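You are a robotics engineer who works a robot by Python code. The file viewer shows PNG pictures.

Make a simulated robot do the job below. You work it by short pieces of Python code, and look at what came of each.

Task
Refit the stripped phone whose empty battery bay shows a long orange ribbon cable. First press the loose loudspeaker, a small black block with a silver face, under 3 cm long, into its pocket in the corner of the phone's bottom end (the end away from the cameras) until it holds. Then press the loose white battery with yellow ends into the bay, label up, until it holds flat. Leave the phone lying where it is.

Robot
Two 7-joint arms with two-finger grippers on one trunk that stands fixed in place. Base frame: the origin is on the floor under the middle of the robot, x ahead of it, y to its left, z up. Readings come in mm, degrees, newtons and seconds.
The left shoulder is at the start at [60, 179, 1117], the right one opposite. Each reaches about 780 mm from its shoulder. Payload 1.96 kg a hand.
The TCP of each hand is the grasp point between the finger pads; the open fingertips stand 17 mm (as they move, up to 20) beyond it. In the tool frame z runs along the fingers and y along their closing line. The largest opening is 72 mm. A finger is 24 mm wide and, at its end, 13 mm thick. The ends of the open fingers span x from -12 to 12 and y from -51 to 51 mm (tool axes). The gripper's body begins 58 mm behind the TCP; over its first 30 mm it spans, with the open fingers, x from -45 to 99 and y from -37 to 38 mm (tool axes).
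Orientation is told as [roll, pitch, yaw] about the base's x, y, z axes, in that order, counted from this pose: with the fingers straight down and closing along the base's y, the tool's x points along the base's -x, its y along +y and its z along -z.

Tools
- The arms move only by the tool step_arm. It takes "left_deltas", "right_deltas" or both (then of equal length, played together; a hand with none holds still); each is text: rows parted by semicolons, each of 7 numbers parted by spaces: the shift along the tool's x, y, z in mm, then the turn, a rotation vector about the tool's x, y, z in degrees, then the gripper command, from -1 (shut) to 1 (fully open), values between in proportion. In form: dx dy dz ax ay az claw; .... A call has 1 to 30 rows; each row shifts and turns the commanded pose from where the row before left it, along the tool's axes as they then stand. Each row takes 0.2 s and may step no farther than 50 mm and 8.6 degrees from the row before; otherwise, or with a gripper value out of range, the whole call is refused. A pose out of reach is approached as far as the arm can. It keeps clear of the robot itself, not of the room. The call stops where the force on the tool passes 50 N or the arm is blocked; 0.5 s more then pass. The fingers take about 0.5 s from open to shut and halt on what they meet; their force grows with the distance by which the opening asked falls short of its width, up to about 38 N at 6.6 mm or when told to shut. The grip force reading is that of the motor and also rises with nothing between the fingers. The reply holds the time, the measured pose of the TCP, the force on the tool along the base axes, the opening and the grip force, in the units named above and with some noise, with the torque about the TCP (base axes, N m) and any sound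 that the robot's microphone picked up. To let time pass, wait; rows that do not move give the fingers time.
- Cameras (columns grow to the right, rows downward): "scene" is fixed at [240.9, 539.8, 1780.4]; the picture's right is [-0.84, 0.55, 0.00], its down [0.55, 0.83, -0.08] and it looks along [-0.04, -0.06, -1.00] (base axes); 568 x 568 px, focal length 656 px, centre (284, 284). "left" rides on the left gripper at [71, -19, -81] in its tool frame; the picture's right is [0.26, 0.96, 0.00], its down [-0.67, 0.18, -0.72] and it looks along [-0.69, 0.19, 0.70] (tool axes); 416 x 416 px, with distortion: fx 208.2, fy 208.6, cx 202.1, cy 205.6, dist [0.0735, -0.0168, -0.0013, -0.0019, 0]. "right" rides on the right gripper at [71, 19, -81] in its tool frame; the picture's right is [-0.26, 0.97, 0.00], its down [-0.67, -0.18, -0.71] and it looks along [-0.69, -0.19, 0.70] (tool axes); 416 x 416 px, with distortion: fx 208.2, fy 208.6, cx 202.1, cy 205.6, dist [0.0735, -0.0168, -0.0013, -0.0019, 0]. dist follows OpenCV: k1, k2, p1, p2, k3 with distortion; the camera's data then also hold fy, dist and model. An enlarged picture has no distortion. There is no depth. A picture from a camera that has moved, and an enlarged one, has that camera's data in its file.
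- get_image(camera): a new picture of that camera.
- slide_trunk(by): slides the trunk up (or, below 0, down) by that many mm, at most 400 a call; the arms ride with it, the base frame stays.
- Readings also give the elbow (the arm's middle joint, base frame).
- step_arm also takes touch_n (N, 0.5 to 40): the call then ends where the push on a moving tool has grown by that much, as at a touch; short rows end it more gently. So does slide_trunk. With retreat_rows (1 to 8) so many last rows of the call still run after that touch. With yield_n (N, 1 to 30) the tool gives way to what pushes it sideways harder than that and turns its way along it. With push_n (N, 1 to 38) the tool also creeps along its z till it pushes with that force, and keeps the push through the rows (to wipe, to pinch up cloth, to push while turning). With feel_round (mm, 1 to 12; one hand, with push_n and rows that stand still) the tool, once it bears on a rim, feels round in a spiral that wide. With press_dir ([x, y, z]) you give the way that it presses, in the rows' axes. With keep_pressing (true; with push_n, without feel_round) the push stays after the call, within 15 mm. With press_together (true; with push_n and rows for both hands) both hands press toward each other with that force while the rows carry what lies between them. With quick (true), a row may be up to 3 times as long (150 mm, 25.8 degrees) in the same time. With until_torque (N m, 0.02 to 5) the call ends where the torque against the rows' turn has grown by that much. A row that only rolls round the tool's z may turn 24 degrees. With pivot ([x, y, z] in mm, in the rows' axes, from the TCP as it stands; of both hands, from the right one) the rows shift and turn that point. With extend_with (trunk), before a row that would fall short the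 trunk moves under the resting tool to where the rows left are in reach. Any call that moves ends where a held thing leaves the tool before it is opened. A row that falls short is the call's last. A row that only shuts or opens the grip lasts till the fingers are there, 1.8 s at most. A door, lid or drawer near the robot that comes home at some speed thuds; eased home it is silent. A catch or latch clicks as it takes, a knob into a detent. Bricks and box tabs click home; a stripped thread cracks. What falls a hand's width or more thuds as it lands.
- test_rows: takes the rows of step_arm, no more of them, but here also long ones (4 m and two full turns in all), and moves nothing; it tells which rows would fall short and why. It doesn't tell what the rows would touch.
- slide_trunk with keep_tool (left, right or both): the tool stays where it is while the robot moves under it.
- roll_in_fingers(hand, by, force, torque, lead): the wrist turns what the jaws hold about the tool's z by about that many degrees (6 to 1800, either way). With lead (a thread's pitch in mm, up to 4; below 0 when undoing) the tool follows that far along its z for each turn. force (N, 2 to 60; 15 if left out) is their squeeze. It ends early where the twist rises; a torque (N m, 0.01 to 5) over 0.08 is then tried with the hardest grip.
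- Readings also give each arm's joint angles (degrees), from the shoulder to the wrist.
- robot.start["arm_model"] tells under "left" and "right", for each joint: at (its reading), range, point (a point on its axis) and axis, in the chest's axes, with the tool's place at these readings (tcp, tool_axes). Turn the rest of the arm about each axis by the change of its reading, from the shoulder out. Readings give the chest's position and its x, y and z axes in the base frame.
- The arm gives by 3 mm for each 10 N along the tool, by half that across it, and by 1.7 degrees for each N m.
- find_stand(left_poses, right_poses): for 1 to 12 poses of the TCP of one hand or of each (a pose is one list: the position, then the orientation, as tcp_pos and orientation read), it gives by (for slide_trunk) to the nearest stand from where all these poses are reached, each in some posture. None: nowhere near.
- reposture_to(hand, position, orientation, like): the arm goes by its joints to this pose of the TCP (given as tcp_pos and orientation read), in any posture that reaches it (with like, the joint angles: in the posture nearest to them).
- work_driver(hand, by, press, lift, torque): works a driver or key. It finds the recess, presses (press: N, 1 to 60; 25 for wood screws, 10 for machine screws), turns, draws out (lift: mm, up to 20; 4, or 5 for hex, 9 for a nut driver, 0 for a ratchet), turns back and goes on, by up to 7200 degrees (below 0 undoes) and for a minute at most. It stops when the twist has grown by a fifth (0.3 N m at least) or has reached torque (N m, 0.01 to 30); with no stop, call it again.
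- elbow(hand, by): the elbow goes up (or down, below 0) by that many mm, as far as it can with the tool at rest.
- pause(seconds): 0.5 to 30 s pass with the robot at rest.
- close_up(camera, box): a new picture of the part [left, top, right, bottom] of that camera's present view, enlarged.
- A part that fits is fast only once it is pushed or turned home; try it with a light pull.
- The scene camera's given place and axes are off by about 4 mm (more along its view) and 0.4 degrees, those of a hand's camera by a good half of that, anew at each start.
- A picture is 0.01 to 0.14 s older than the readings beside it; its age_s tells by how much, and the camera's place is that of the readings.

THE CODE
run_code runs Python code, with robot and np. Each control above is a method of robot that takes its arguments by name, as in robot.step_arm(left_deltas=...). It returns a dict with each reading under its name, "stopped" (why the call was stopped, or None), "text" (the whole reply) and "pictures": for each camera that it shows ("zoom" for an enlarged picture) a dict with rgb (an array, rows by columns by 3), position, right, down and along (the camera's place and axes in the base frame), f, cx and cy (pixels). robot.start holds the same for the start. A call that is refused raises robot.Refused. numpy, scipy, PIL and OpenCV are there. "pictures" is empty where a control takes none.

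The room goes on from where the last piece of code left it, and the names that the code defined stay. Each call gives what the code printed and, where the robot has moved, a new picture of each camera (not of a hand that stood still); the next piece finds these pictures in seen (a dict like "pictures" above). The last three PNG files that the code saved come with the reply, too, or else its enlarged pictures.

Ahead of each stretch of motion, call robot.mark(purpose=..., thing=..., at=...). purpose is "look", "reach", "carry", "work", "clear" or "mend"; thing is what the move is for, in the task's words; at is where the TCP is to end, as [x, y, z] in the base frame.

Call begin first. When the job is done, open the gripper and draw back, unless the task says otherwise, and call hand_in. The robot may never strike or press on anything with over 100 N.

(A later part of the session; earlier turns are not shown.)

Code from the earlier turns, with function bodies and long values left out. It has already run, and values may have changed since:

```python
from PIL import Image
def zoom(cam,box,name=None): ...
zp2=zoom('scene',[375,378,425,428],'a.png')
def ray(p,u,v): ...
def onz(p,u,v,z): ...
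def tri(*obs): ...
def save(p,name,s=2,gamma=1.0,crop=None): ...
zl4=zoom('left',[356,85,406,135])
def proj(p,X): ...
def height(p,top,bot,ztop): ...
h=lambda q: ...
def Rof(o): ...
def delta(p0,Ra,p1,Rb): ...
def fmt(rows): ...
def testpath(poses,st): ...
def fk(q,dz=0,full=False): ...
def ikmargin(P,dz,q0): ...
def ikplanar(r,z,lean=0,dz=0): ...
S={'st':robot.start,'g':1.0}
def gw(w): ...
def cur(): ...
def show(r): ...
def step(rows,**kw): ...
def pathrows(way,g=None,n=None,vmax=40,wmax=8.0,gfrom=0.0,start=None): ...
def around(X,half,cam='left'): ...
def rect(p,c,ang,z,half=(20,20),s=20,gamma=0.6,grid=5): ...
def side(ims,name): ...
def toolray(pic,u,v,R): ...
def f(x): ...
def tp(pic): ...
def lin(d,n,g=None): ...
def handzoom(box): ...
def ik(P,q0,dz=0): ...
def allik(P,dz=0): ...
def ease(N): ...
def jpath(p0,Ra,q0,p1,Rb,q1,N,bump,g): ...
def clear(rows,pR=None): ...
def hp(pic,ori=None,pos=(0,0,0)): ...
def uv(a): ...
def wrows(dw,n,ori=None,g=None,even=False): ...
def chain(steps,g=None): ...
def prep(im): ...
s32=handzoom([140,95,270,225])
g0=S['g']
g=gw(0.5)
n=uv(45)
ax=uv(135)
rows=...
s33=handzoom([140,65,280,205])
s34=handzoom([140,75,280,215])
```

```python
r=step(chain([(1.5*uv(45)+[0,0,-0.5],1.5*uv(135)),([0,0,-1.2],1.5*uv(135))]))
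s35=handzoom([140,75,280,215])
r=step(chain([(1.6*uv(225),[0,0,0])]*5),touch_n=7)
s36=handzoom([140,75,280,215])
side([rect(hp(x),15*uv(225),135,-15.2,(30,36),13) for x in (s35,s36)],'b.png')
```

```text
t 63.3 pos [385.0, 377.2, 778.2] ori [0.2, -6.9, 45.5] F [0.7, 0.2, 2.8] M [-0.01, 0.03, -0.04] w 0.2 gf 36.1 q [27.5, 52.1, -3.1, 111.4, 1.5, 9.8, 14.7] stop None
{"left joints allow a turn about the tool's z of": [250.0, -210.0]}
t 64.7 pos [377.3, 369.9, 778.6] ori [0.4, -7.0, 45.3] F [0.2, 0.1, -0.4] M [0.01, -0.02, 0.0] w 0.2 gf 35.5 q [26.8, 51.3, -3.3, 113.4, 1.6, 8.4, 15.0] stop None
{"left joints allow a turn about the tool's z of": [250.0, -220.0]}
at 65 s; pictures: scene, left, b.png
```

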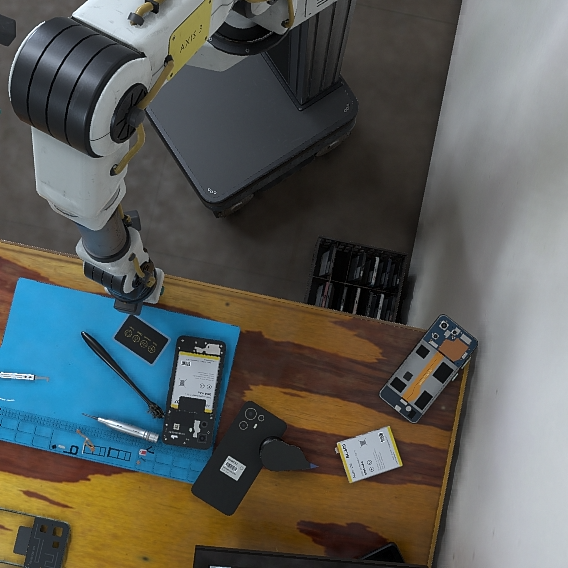

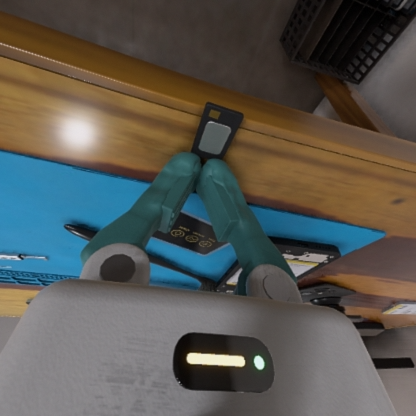

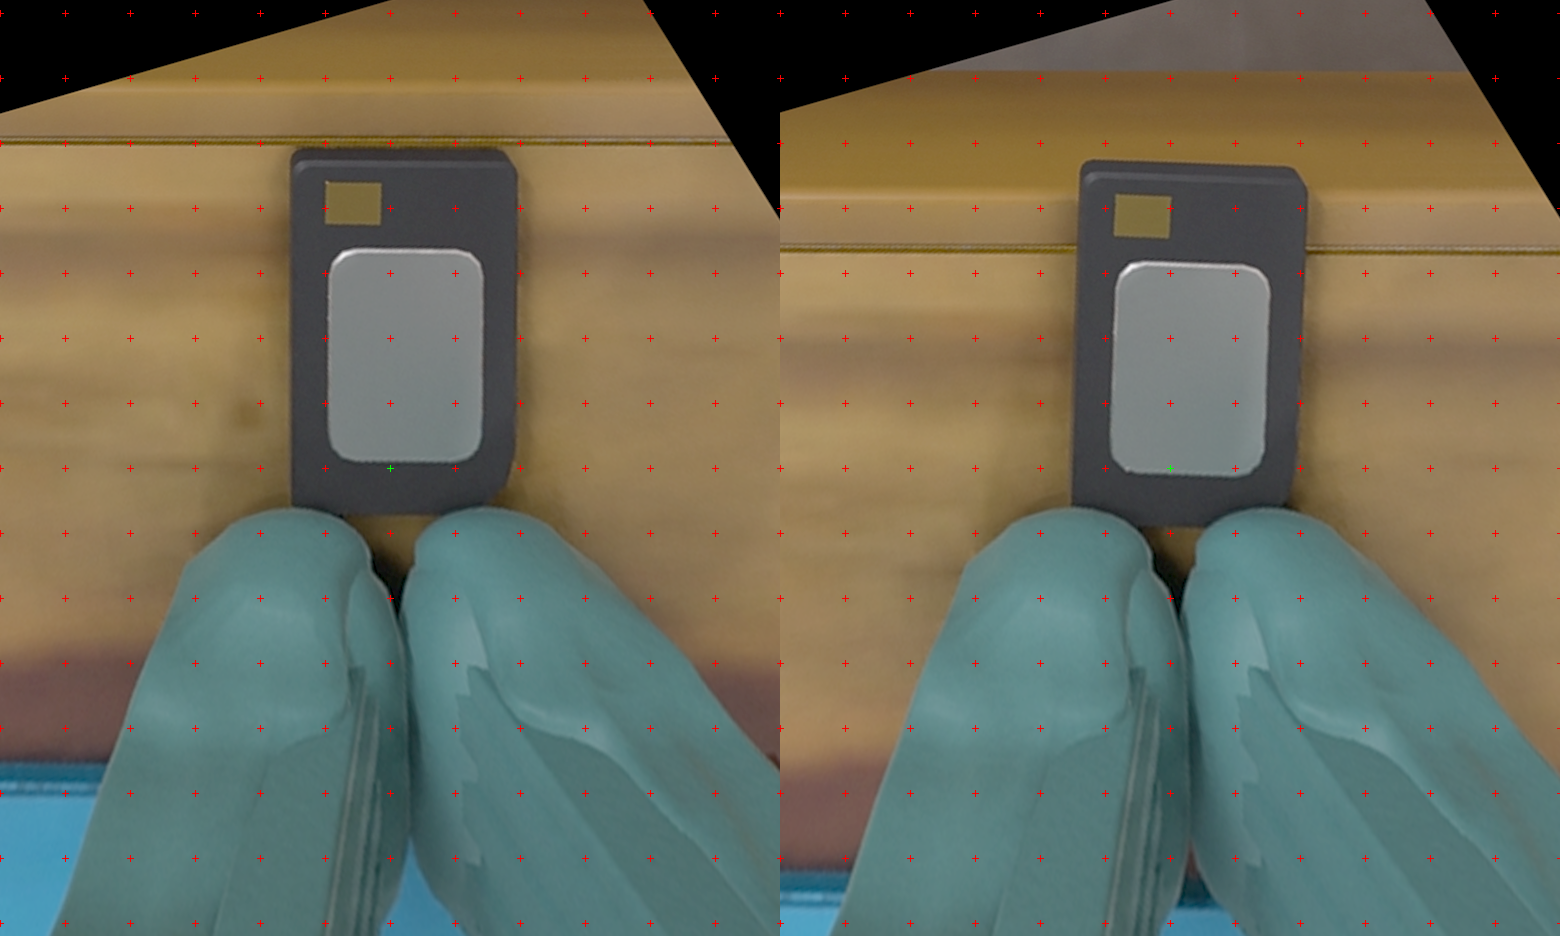

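```python
r=step(chain([(1.35*uv(225)+[0,0,-0.1],[0,0,0])]*4),touch_n=7)
s37=handzoom([140,75,280,215])
side([rect(hp(s37),15*uv(225),135,z,(30,36),13) for z in (-15.7,-18)],'b.png')
```

```text
t 65.8 pos [377.5, 369.3, 777.7] ori [0.2, -7.2, 45.4] F [0.0, 3.0, 2.9] M [0.07, -0.09, 0.03] w 0.2 gf 35.2 q [26.6, 51.1, -3.3, 114.3, 1.7, 7.7, 15.2] stop None
{"left joints allow a turn about the tool's z of": [250.0, -220.0]}
at 66 s; pictures: scene, b.png
```

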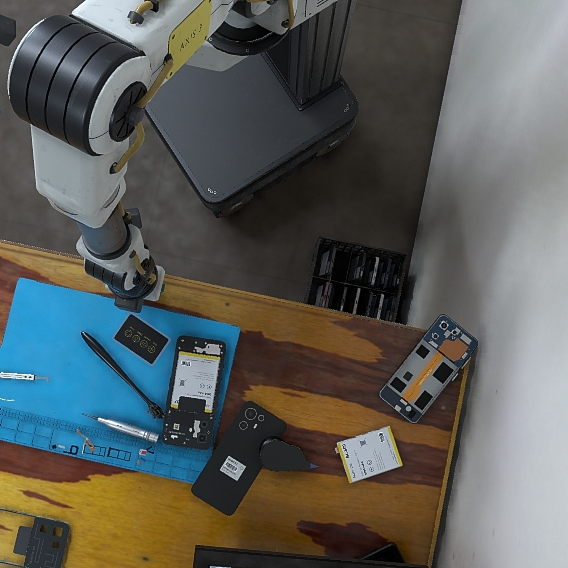

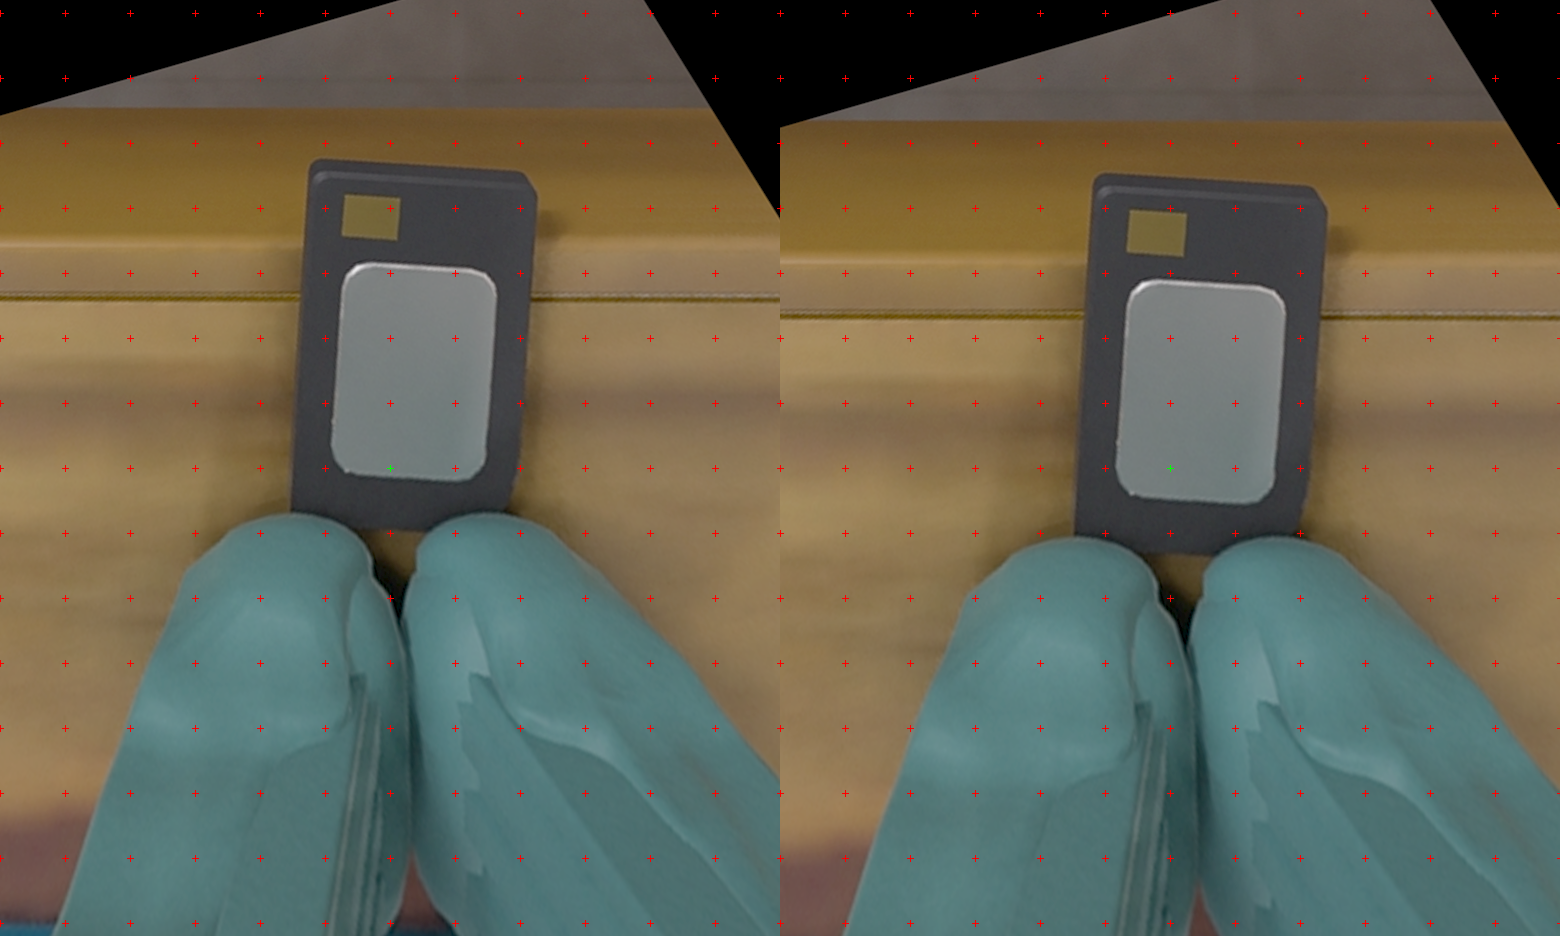

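```python
robot.mark(purpose='reach',thing='loudspeaker',at=[345,341,776])
g0=S['g'];g=gw(25);o=uv(225);ax=uv(135)
rows=chain([(1.2*o,[0,0,0],g0),(0.8*o,[0,0,0],g0),(0*o,[0,0,0],g0),(-1.5*o+[0,0,3],[0,0,0],g0),([0,0,5],2*ax,g),(5*o+[0,0,1.5],3*ax+[0,0,-1],g),(11*o+ax,4*ax+[0,0,-1],g),(13*o+ax,4*ax+[0,0,-1],g),(10*o+ax-[0,0,1.5],3*ax+[0,0,-0.5],g),(4*o-[0,0,2],1.2*ax,g)])
r=step(rows)
s38=handzoom([135,130,255,250])
side([rect(hp(s38),-12*uv(225),135,z,(26,30),15) for z in (-21,-23.4)],'b.png')
```

```text
t 68.5 pos [342.0, 338.2, 784.0] ori [-0.2, 9.8, 41.9] F [0.8, 0.1, 0.1] M [0.0, 0.0, 0.0] w 25.0 gf 0.0 q [32.2, 50.9, 1.8, 112.5, 1.2, 26.2, 9.8] stop None
{"left joints allow a turn about the tool's z of": [230.0, -210.0]}
at 68 s; pictures: scene, left, b.png
```

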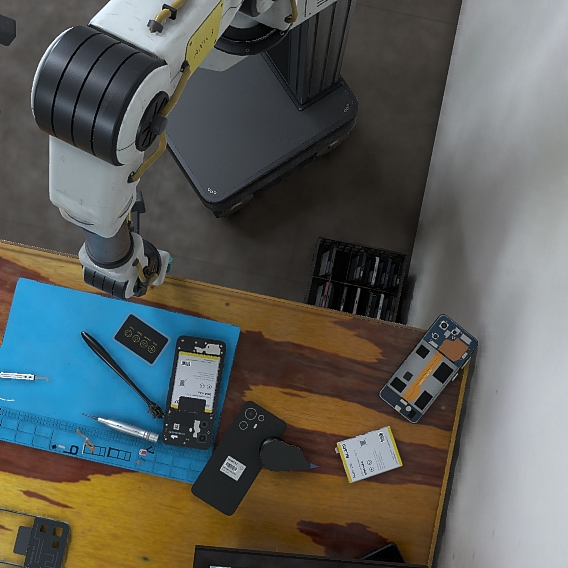

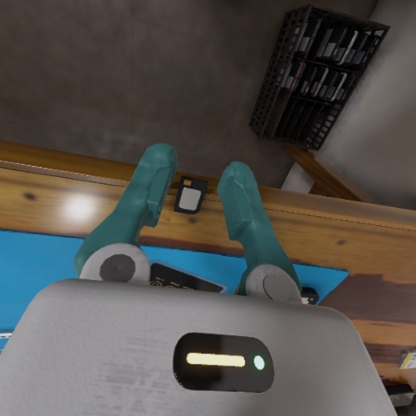

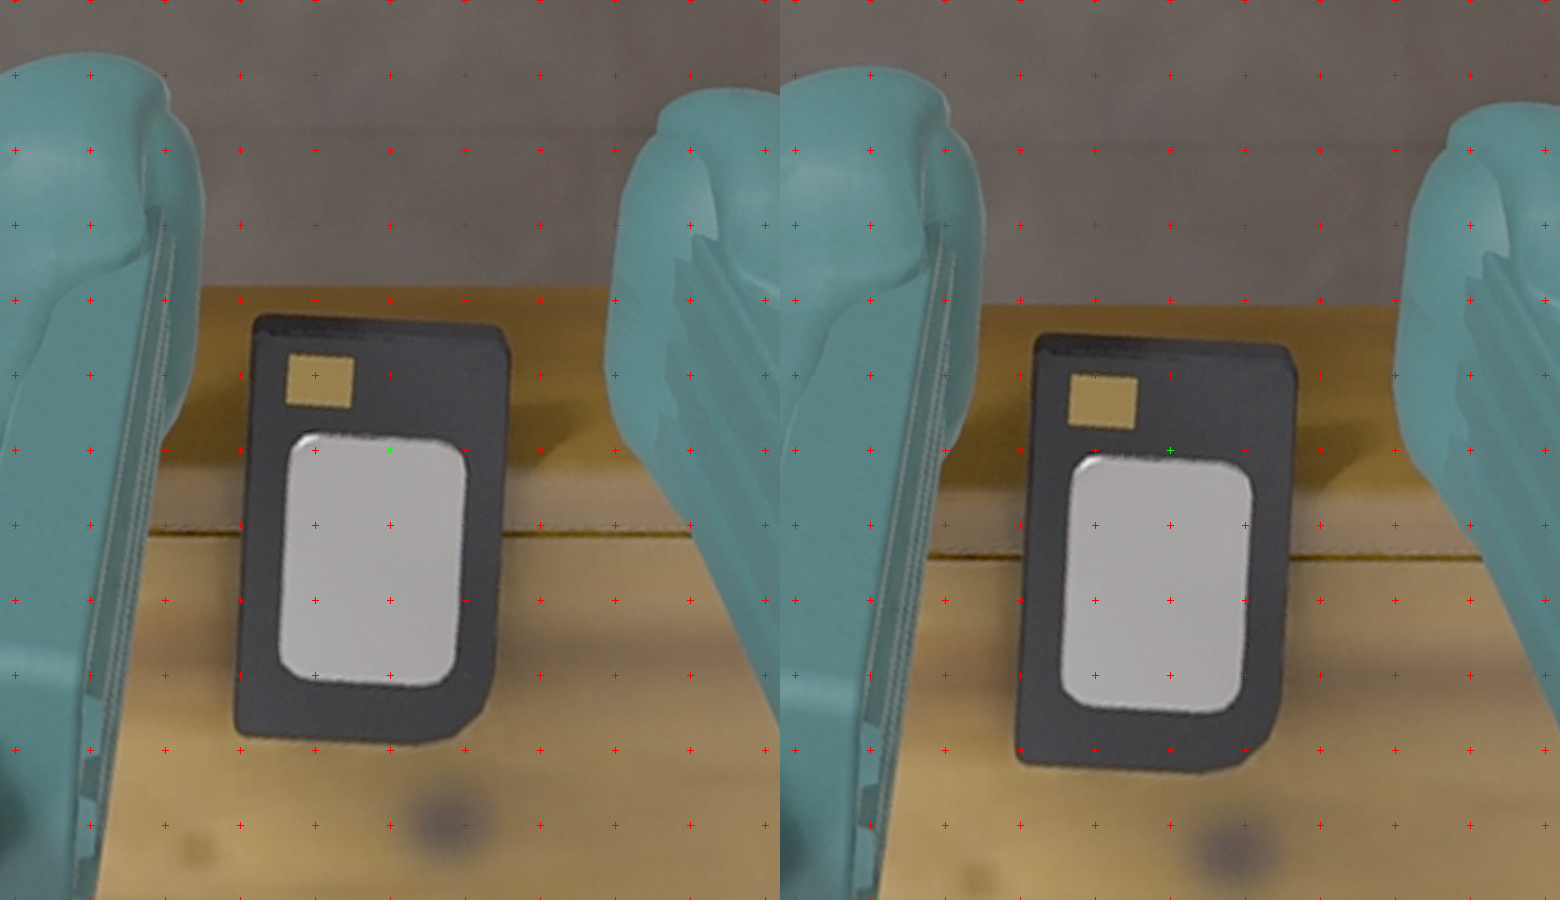

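```python
n=uv(45)
r=step(chain([(1.5*n-0.3*ax-[0,0,3.6],[0,0,0]),(1.5*n-0.3*ax-[0,0,3.8],[0,0,0])]+[(0.6*n,[0,0,0])]*3),touch_n=2.5)
s39=handzoom([135,130,255,250])
side([rect(hp(s39),-12*uv(225),135,z,(26,30),15) for z in (-13.6,-16)],'b.png')
```

```text
t 69.8 pos [345.0, 342.0, 775.6] ori [0.0, 9.8, 42.0] F [0.3, 0.1, 0.8] M [0.01, 0.0, 0.02] w 25.0 gf 0.0 q [32.5, 52.8, 1.7, 110.7, 1.1, 26.0, 9.5] stop None
{"left joints allow a turn about the tool's z of": [230.0, -210.0]}
at 70 s; pictures: scene, left, b.png
```

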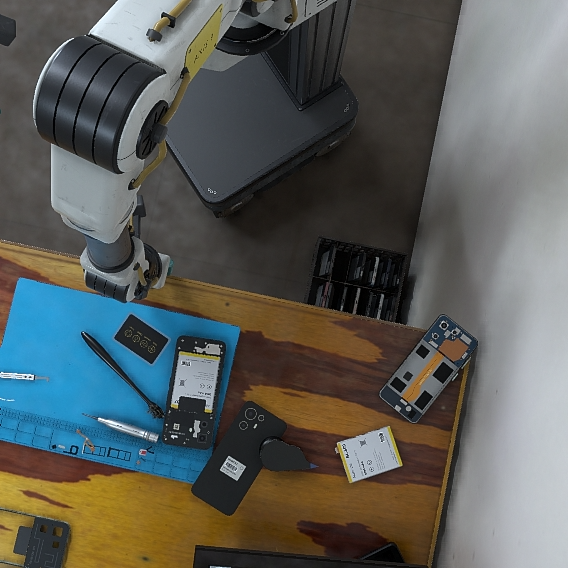

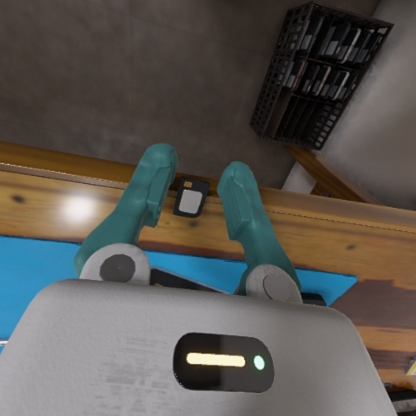

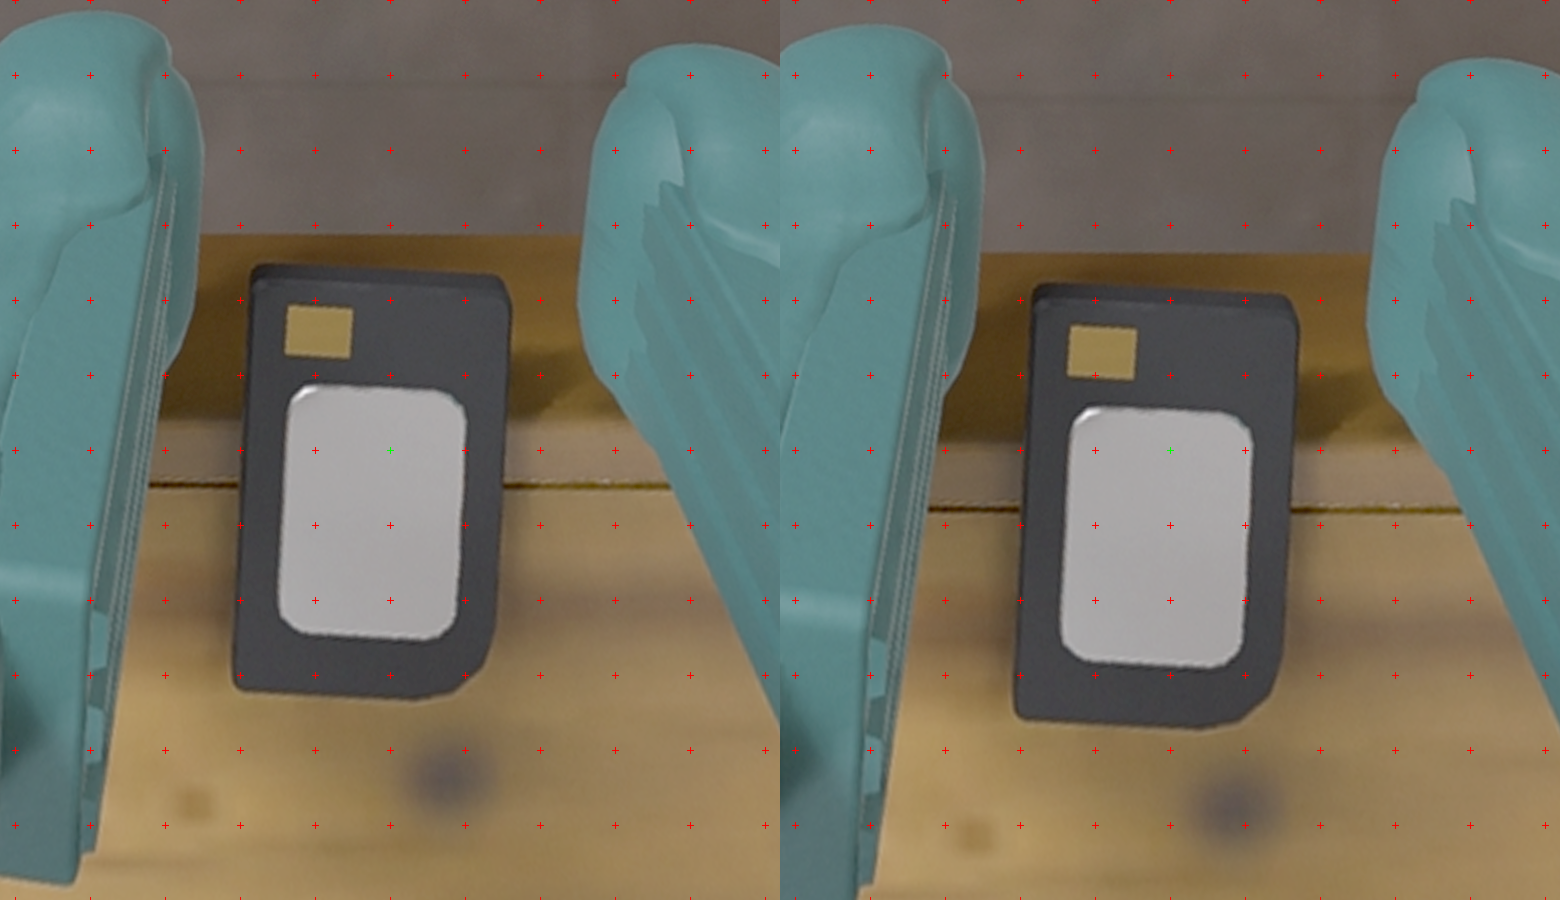

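```python
r=step([[0,0,0,0,0,0,gw(14)]])
s40=handzoom([135,130,255,250])
side([rect(hp(s40),-12*uv(225),135,z,(26,30),15) for z in (-12.6,)],'b.png')
```

```text
t 70.7 pos [345.4, 342.1, 775.5] ori [0.0, 9.9, 42.0] F [0.0, 0.0, -0.4] M [0.0, 0.0, -0.02] w 16.8 gf 10.9 q [32.5, 52.9, 1.7, 110.5, 1.2, 26.2, 9.5] stop None
{"left joints allow a turn about the tool's z of": [230.0, -210.0]}
at 71 s; pictures: scene, left, b.png
```

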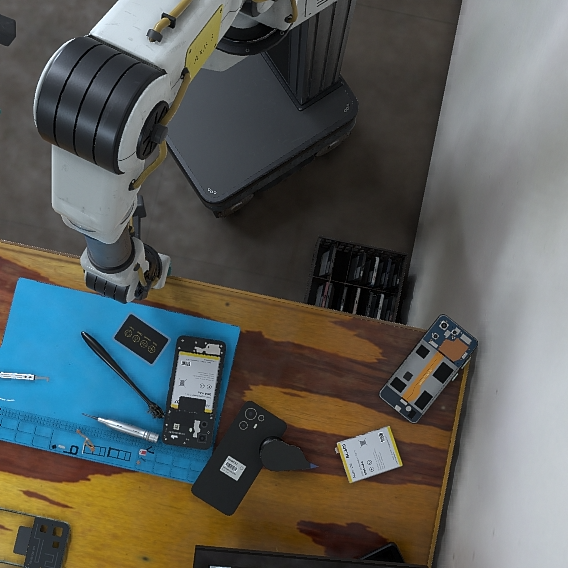

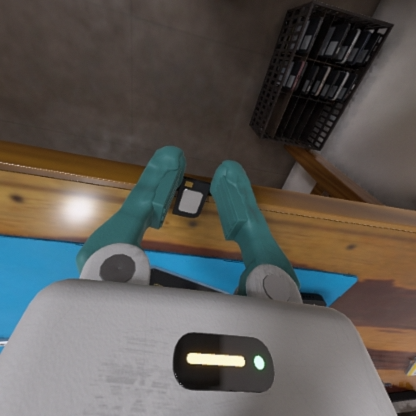

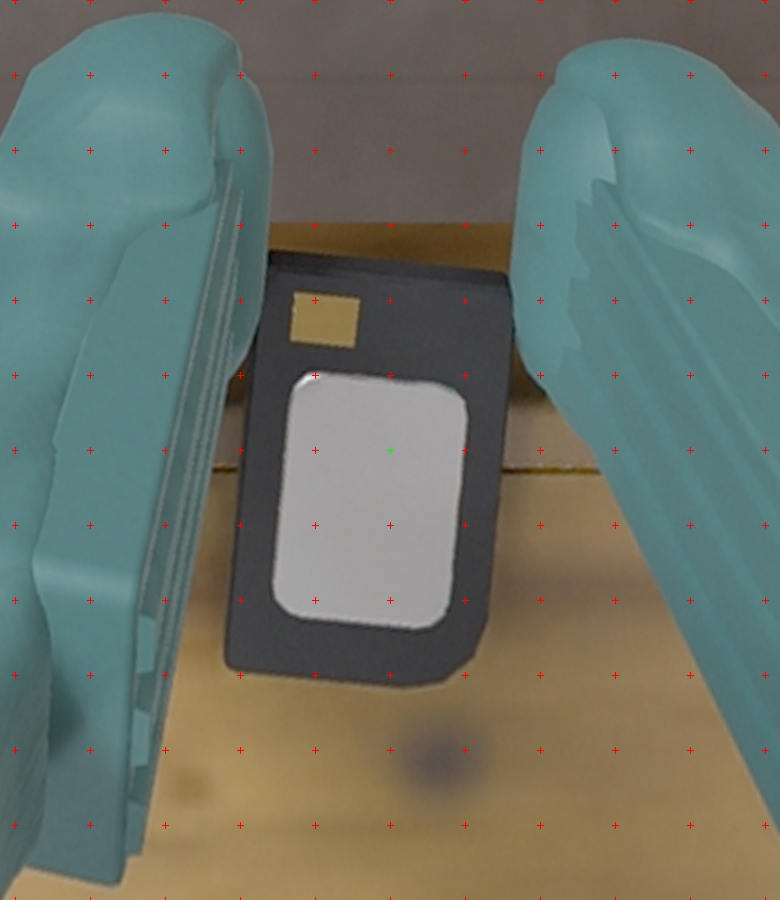

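```python
robot.mark(purpose='carry',thing='loudspeaker',at=[152,724,782])
r=step(chain([([0,0,3],[0,0,0]),([0,0,4.5],[0,0,0]),(2*n+[0,0,3.5],[0,0,0]),(7*n+[0,0,1],[0,0,0]),(6*n,[0,0,0])]))
s41=handzoom([135,130,255,250])
side([rect(hp(x,ori=s40['tcp'][3:]),-12*uv(225),135,-12.6,(26,30),15) for x in (s40,s41)],'b.png')
```

```text
t 72.1 pos [357.2, 353.9, 787.0] ori [-0.1, 10.1, 42.0] F [0.6, 0.1, -0.4] M [0.01, 0.0, -0.01] w 16.8 gf 10.8 q [32.9, 52.2, 1.6, 107.6, 1.1, 30.0, 9.1] stop None
{"left joints allow a turn about the tool's z of": [230.0, -210.0]}
at 72 s; pictures: scene, left, b.png
```

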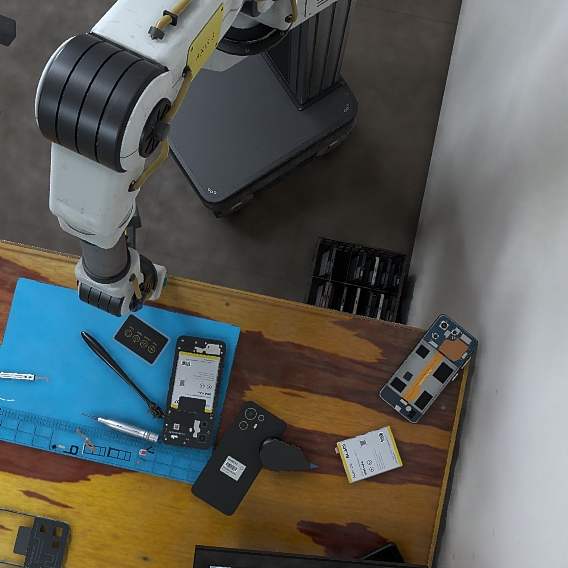

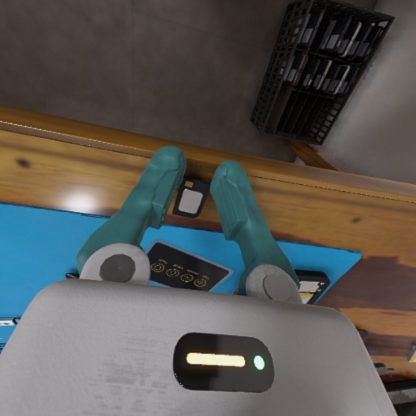

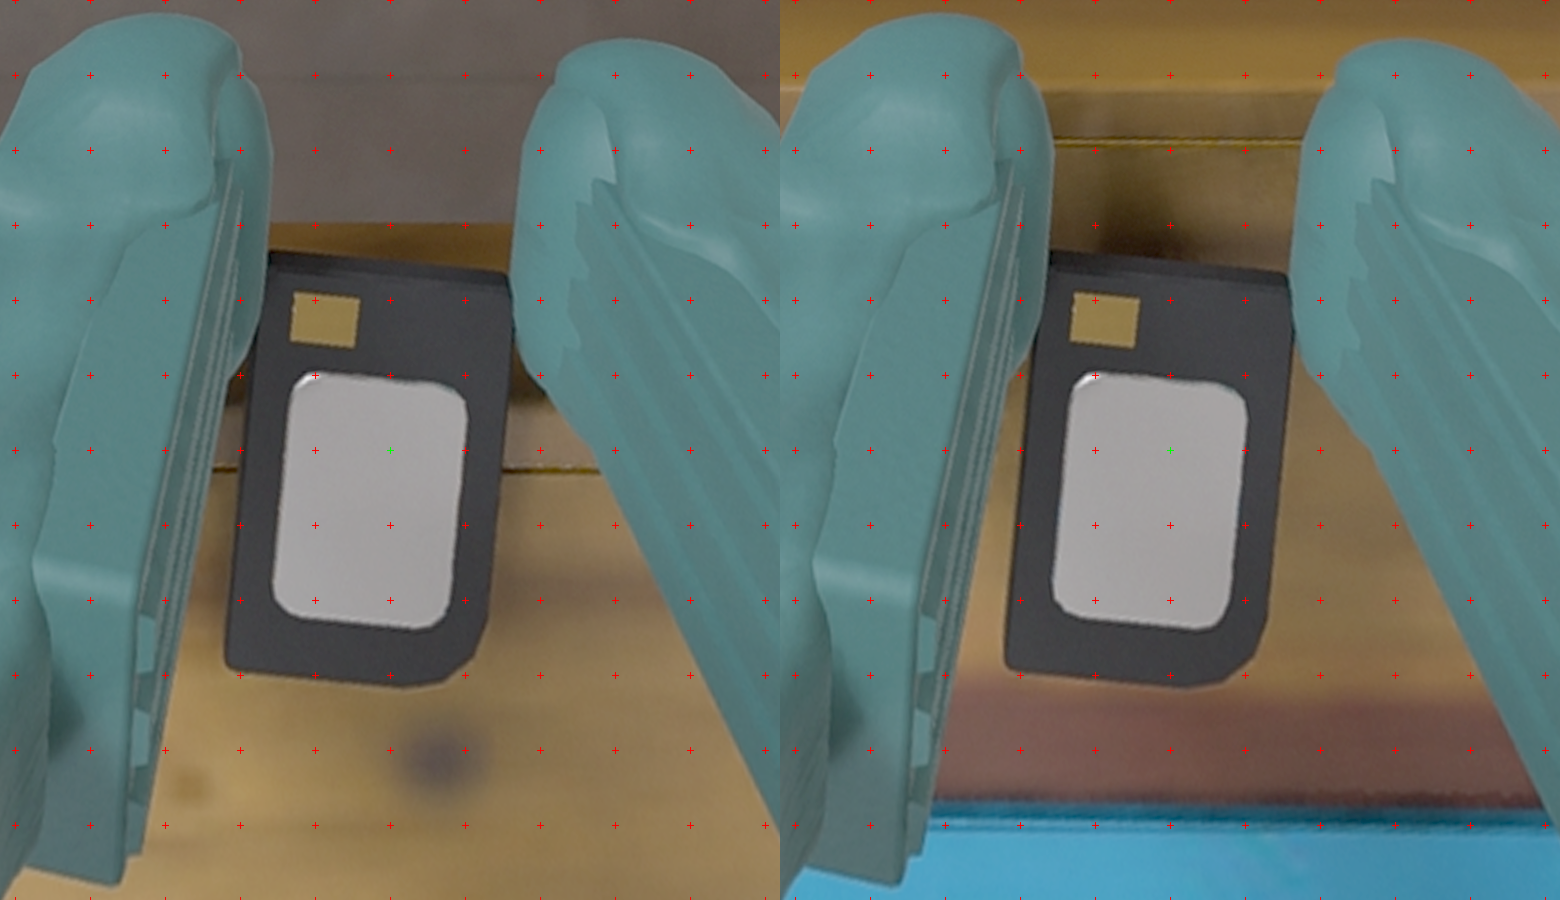

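```python
Rg=Rof(s40['tcp'][3:]);SPK_c=Rg.T@(-1.3*uv(135)-13.7*uv(225)+[0,0,-12.6]);SPK_R=Rg.T@np.array([uv(40),uv(130),[0,0,1]]).T
rows=pathrows([[335,415,808,0,10,25],[148,718,808,0,9,-70.5]],vmax=26)
t=robot.test_rows(left_deltas=fmt(rows))['text'];print(t,len(rows));clear(rows)
if t.startswith('every'):
    r=step(rows)
    s42=handzoom([110,60,310,260]);save(s42,'a.png',2,0.6)
    side([rect(hp(s42),(0,0),107.5,-44,(50,40),11)],'b.png')
```

```text
every row is in reach 17
min z body,tips,wrist; wall [839.2  770.18 965.42  36.09] end [148. 718. 808.]
t 76.1 pos [148.6, 718.5, 809.9] ori [0.2, 9.0, -70.7] F [0.2, -0.1, -0.2] M [-0.01, -0.01, 0.01] w 16.8 gf 10.7 q [91.0, 70.8, 20.8, 63.6, -34.7, 43.3, -131.2] stop None
{"left joints allow a turn about the tool's z of": [50.0, -350.0]}
at 76 s; pictures: scene, left, a.png, b.png
```

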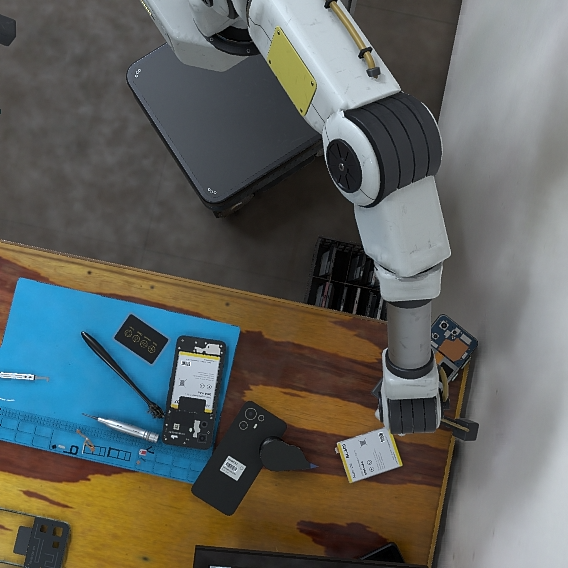

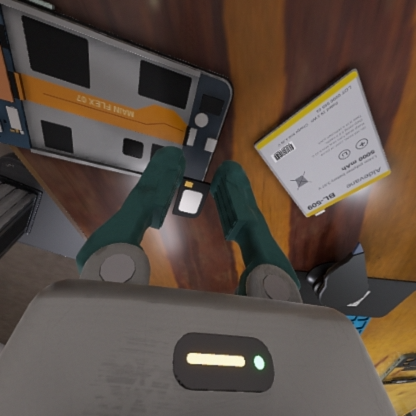

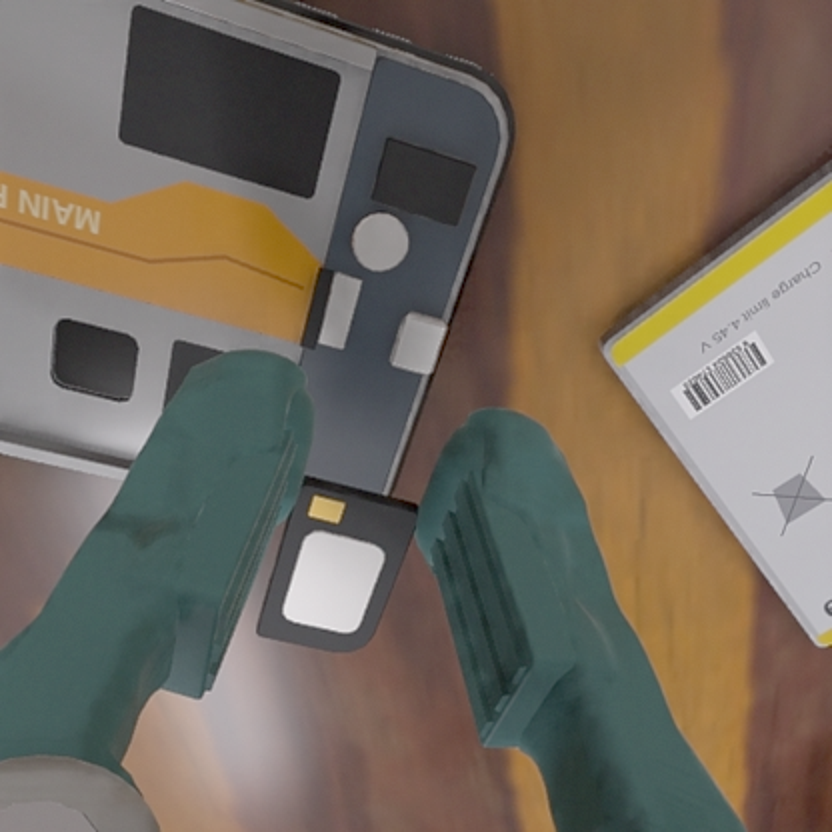

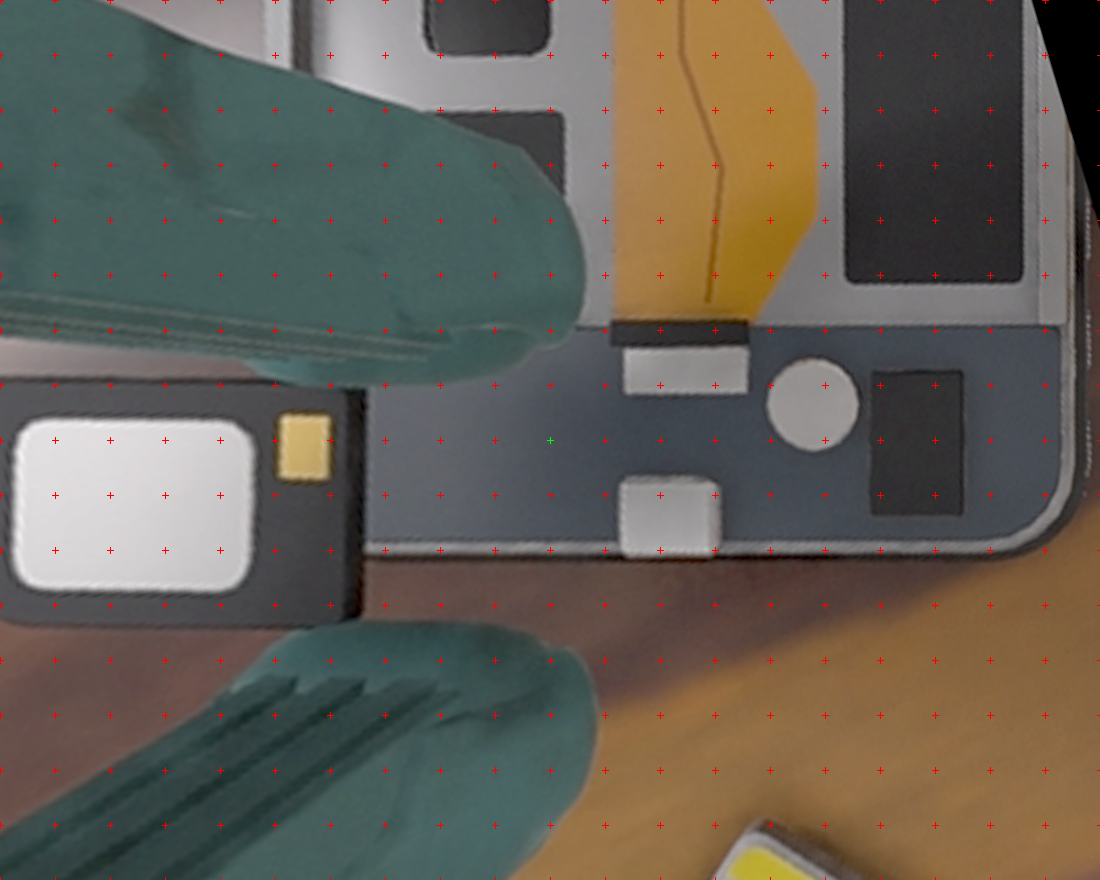

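```python
s43=handzoom([140,65,260,185])
A=rect(zp2,(149,727.5),107.4,757,(40,16),20)
B=rect(hp(s43),11*uv(107.5)+1*uv(197.5),107.5,-44,(40,16),20)
C=rect(zl4,(144,731),107.5,755,(40,16),20)
Image.fromarray(np.vstack([A,B])).save('a.png');Image.fromarray(C).save('b.png')
s44=handzoom([0,0,210,210]);save(s44,'c.png',2,0.6)
s45=handzoom([240,60,410,230])
```

```text
at 76 s; pictures: a.png, b.png, c.png
```

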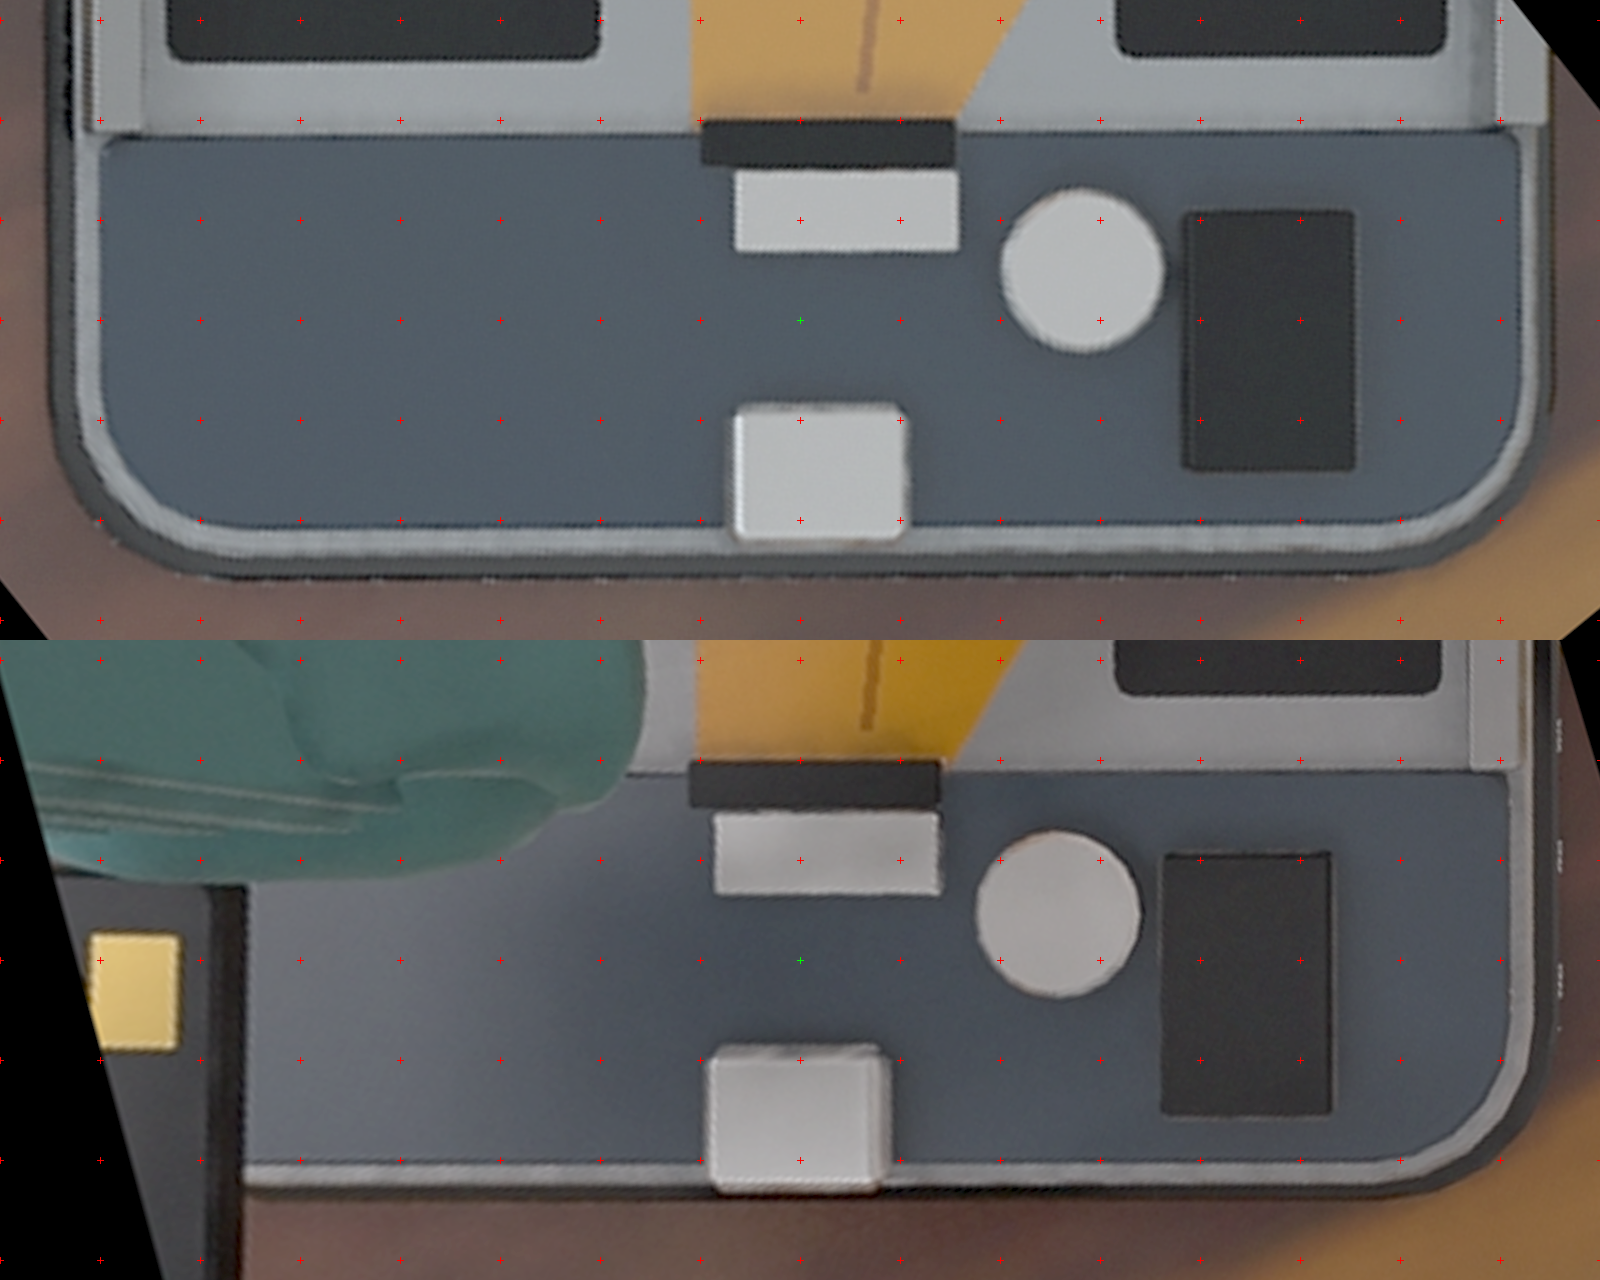

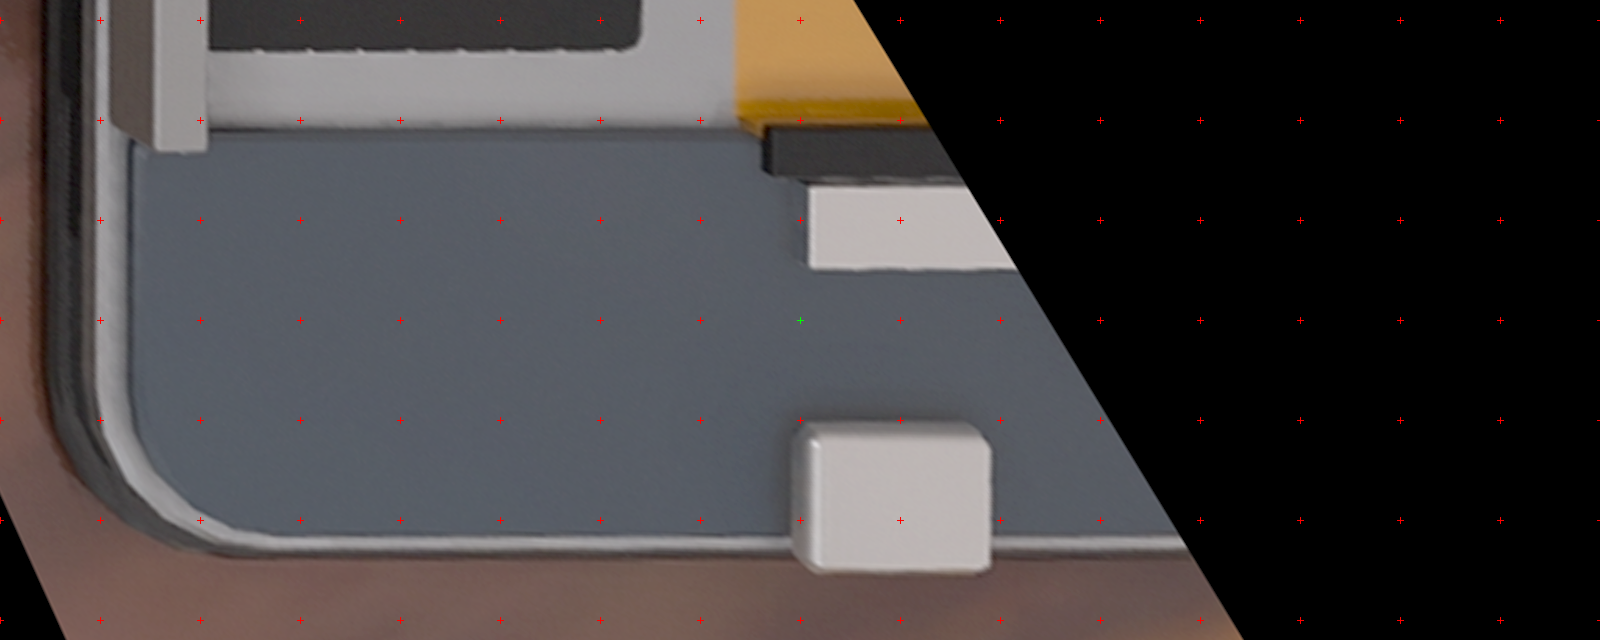

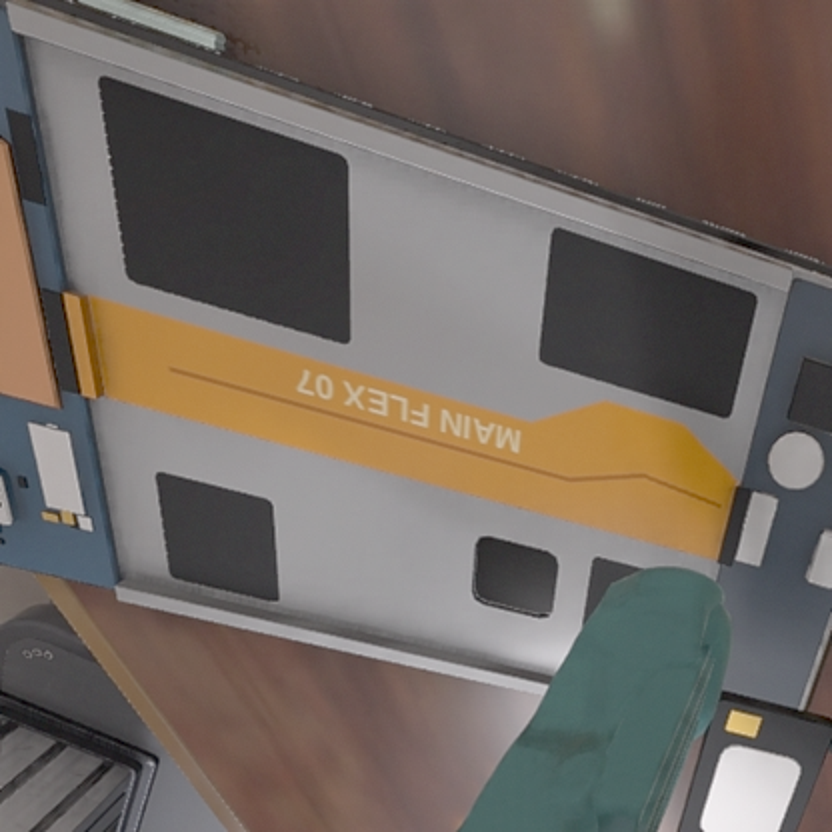

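```python
U=uv(107.5);V=uv(197.5)
SPK_E=SPK_c+SPK_R@[13.6,0,-2.4]
seat=-9.75*U+0.5*V+[0,0,-45.0]
ori=[0,3,-70.5];d=seat-13.6*U-Rof(ori)@SPK_E;print(d,Rof(ori)@SPK_E)
rows=wrows(d+[0,0,5],5,ori=ori)
print(robot.test_rows(left_deltas=fmt(rows+[[0,0,6,0,0,0,0]]))['text']);clear(rows)
robot.mark(purpose='carry',thing='loudspeaker',at=[146,723,783])
r=step(rows,touch_n=2.5)
s46=handzoom([130,70,300,240])
side([rect(hp(s46),(0,0),107.5,-23,(45,24),17)],'b.png')
```

```text
[ -2.12   5.22 -33.39] [  8.67 -27.64 -11.61]
every row is in reach
min z body,tips,wrist; wall [837.07 762.9  966.37  24.69] end [146.48 723.72 781.51]
t 78.1 pos [144.8, 722.1, 783.6] ori [0.0, 3.5, -70.5] F [-0.8, 0.5, 0.3] M [0.06, -0.01, -0.02] w 16.8 gf 10.6 q [91.5, 80.0, 23.4, 50.6, -31.8, 51.0, -137.9] stop stopped in row 5 (left hand): the force on the tool changed by as much as was asked; the commanded pose now lies on the row's line, as far along as the tool got
{"left joints allow a turn about the tool's z of": [40.0, -340.0], 'stopped in row 5 (left hand)': "the force on the tool changed by as much as was asked; the commanded pose now lies on the row's line, as far along as the tool got"}
at 78 s; pictures: scene, left, b.png
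```

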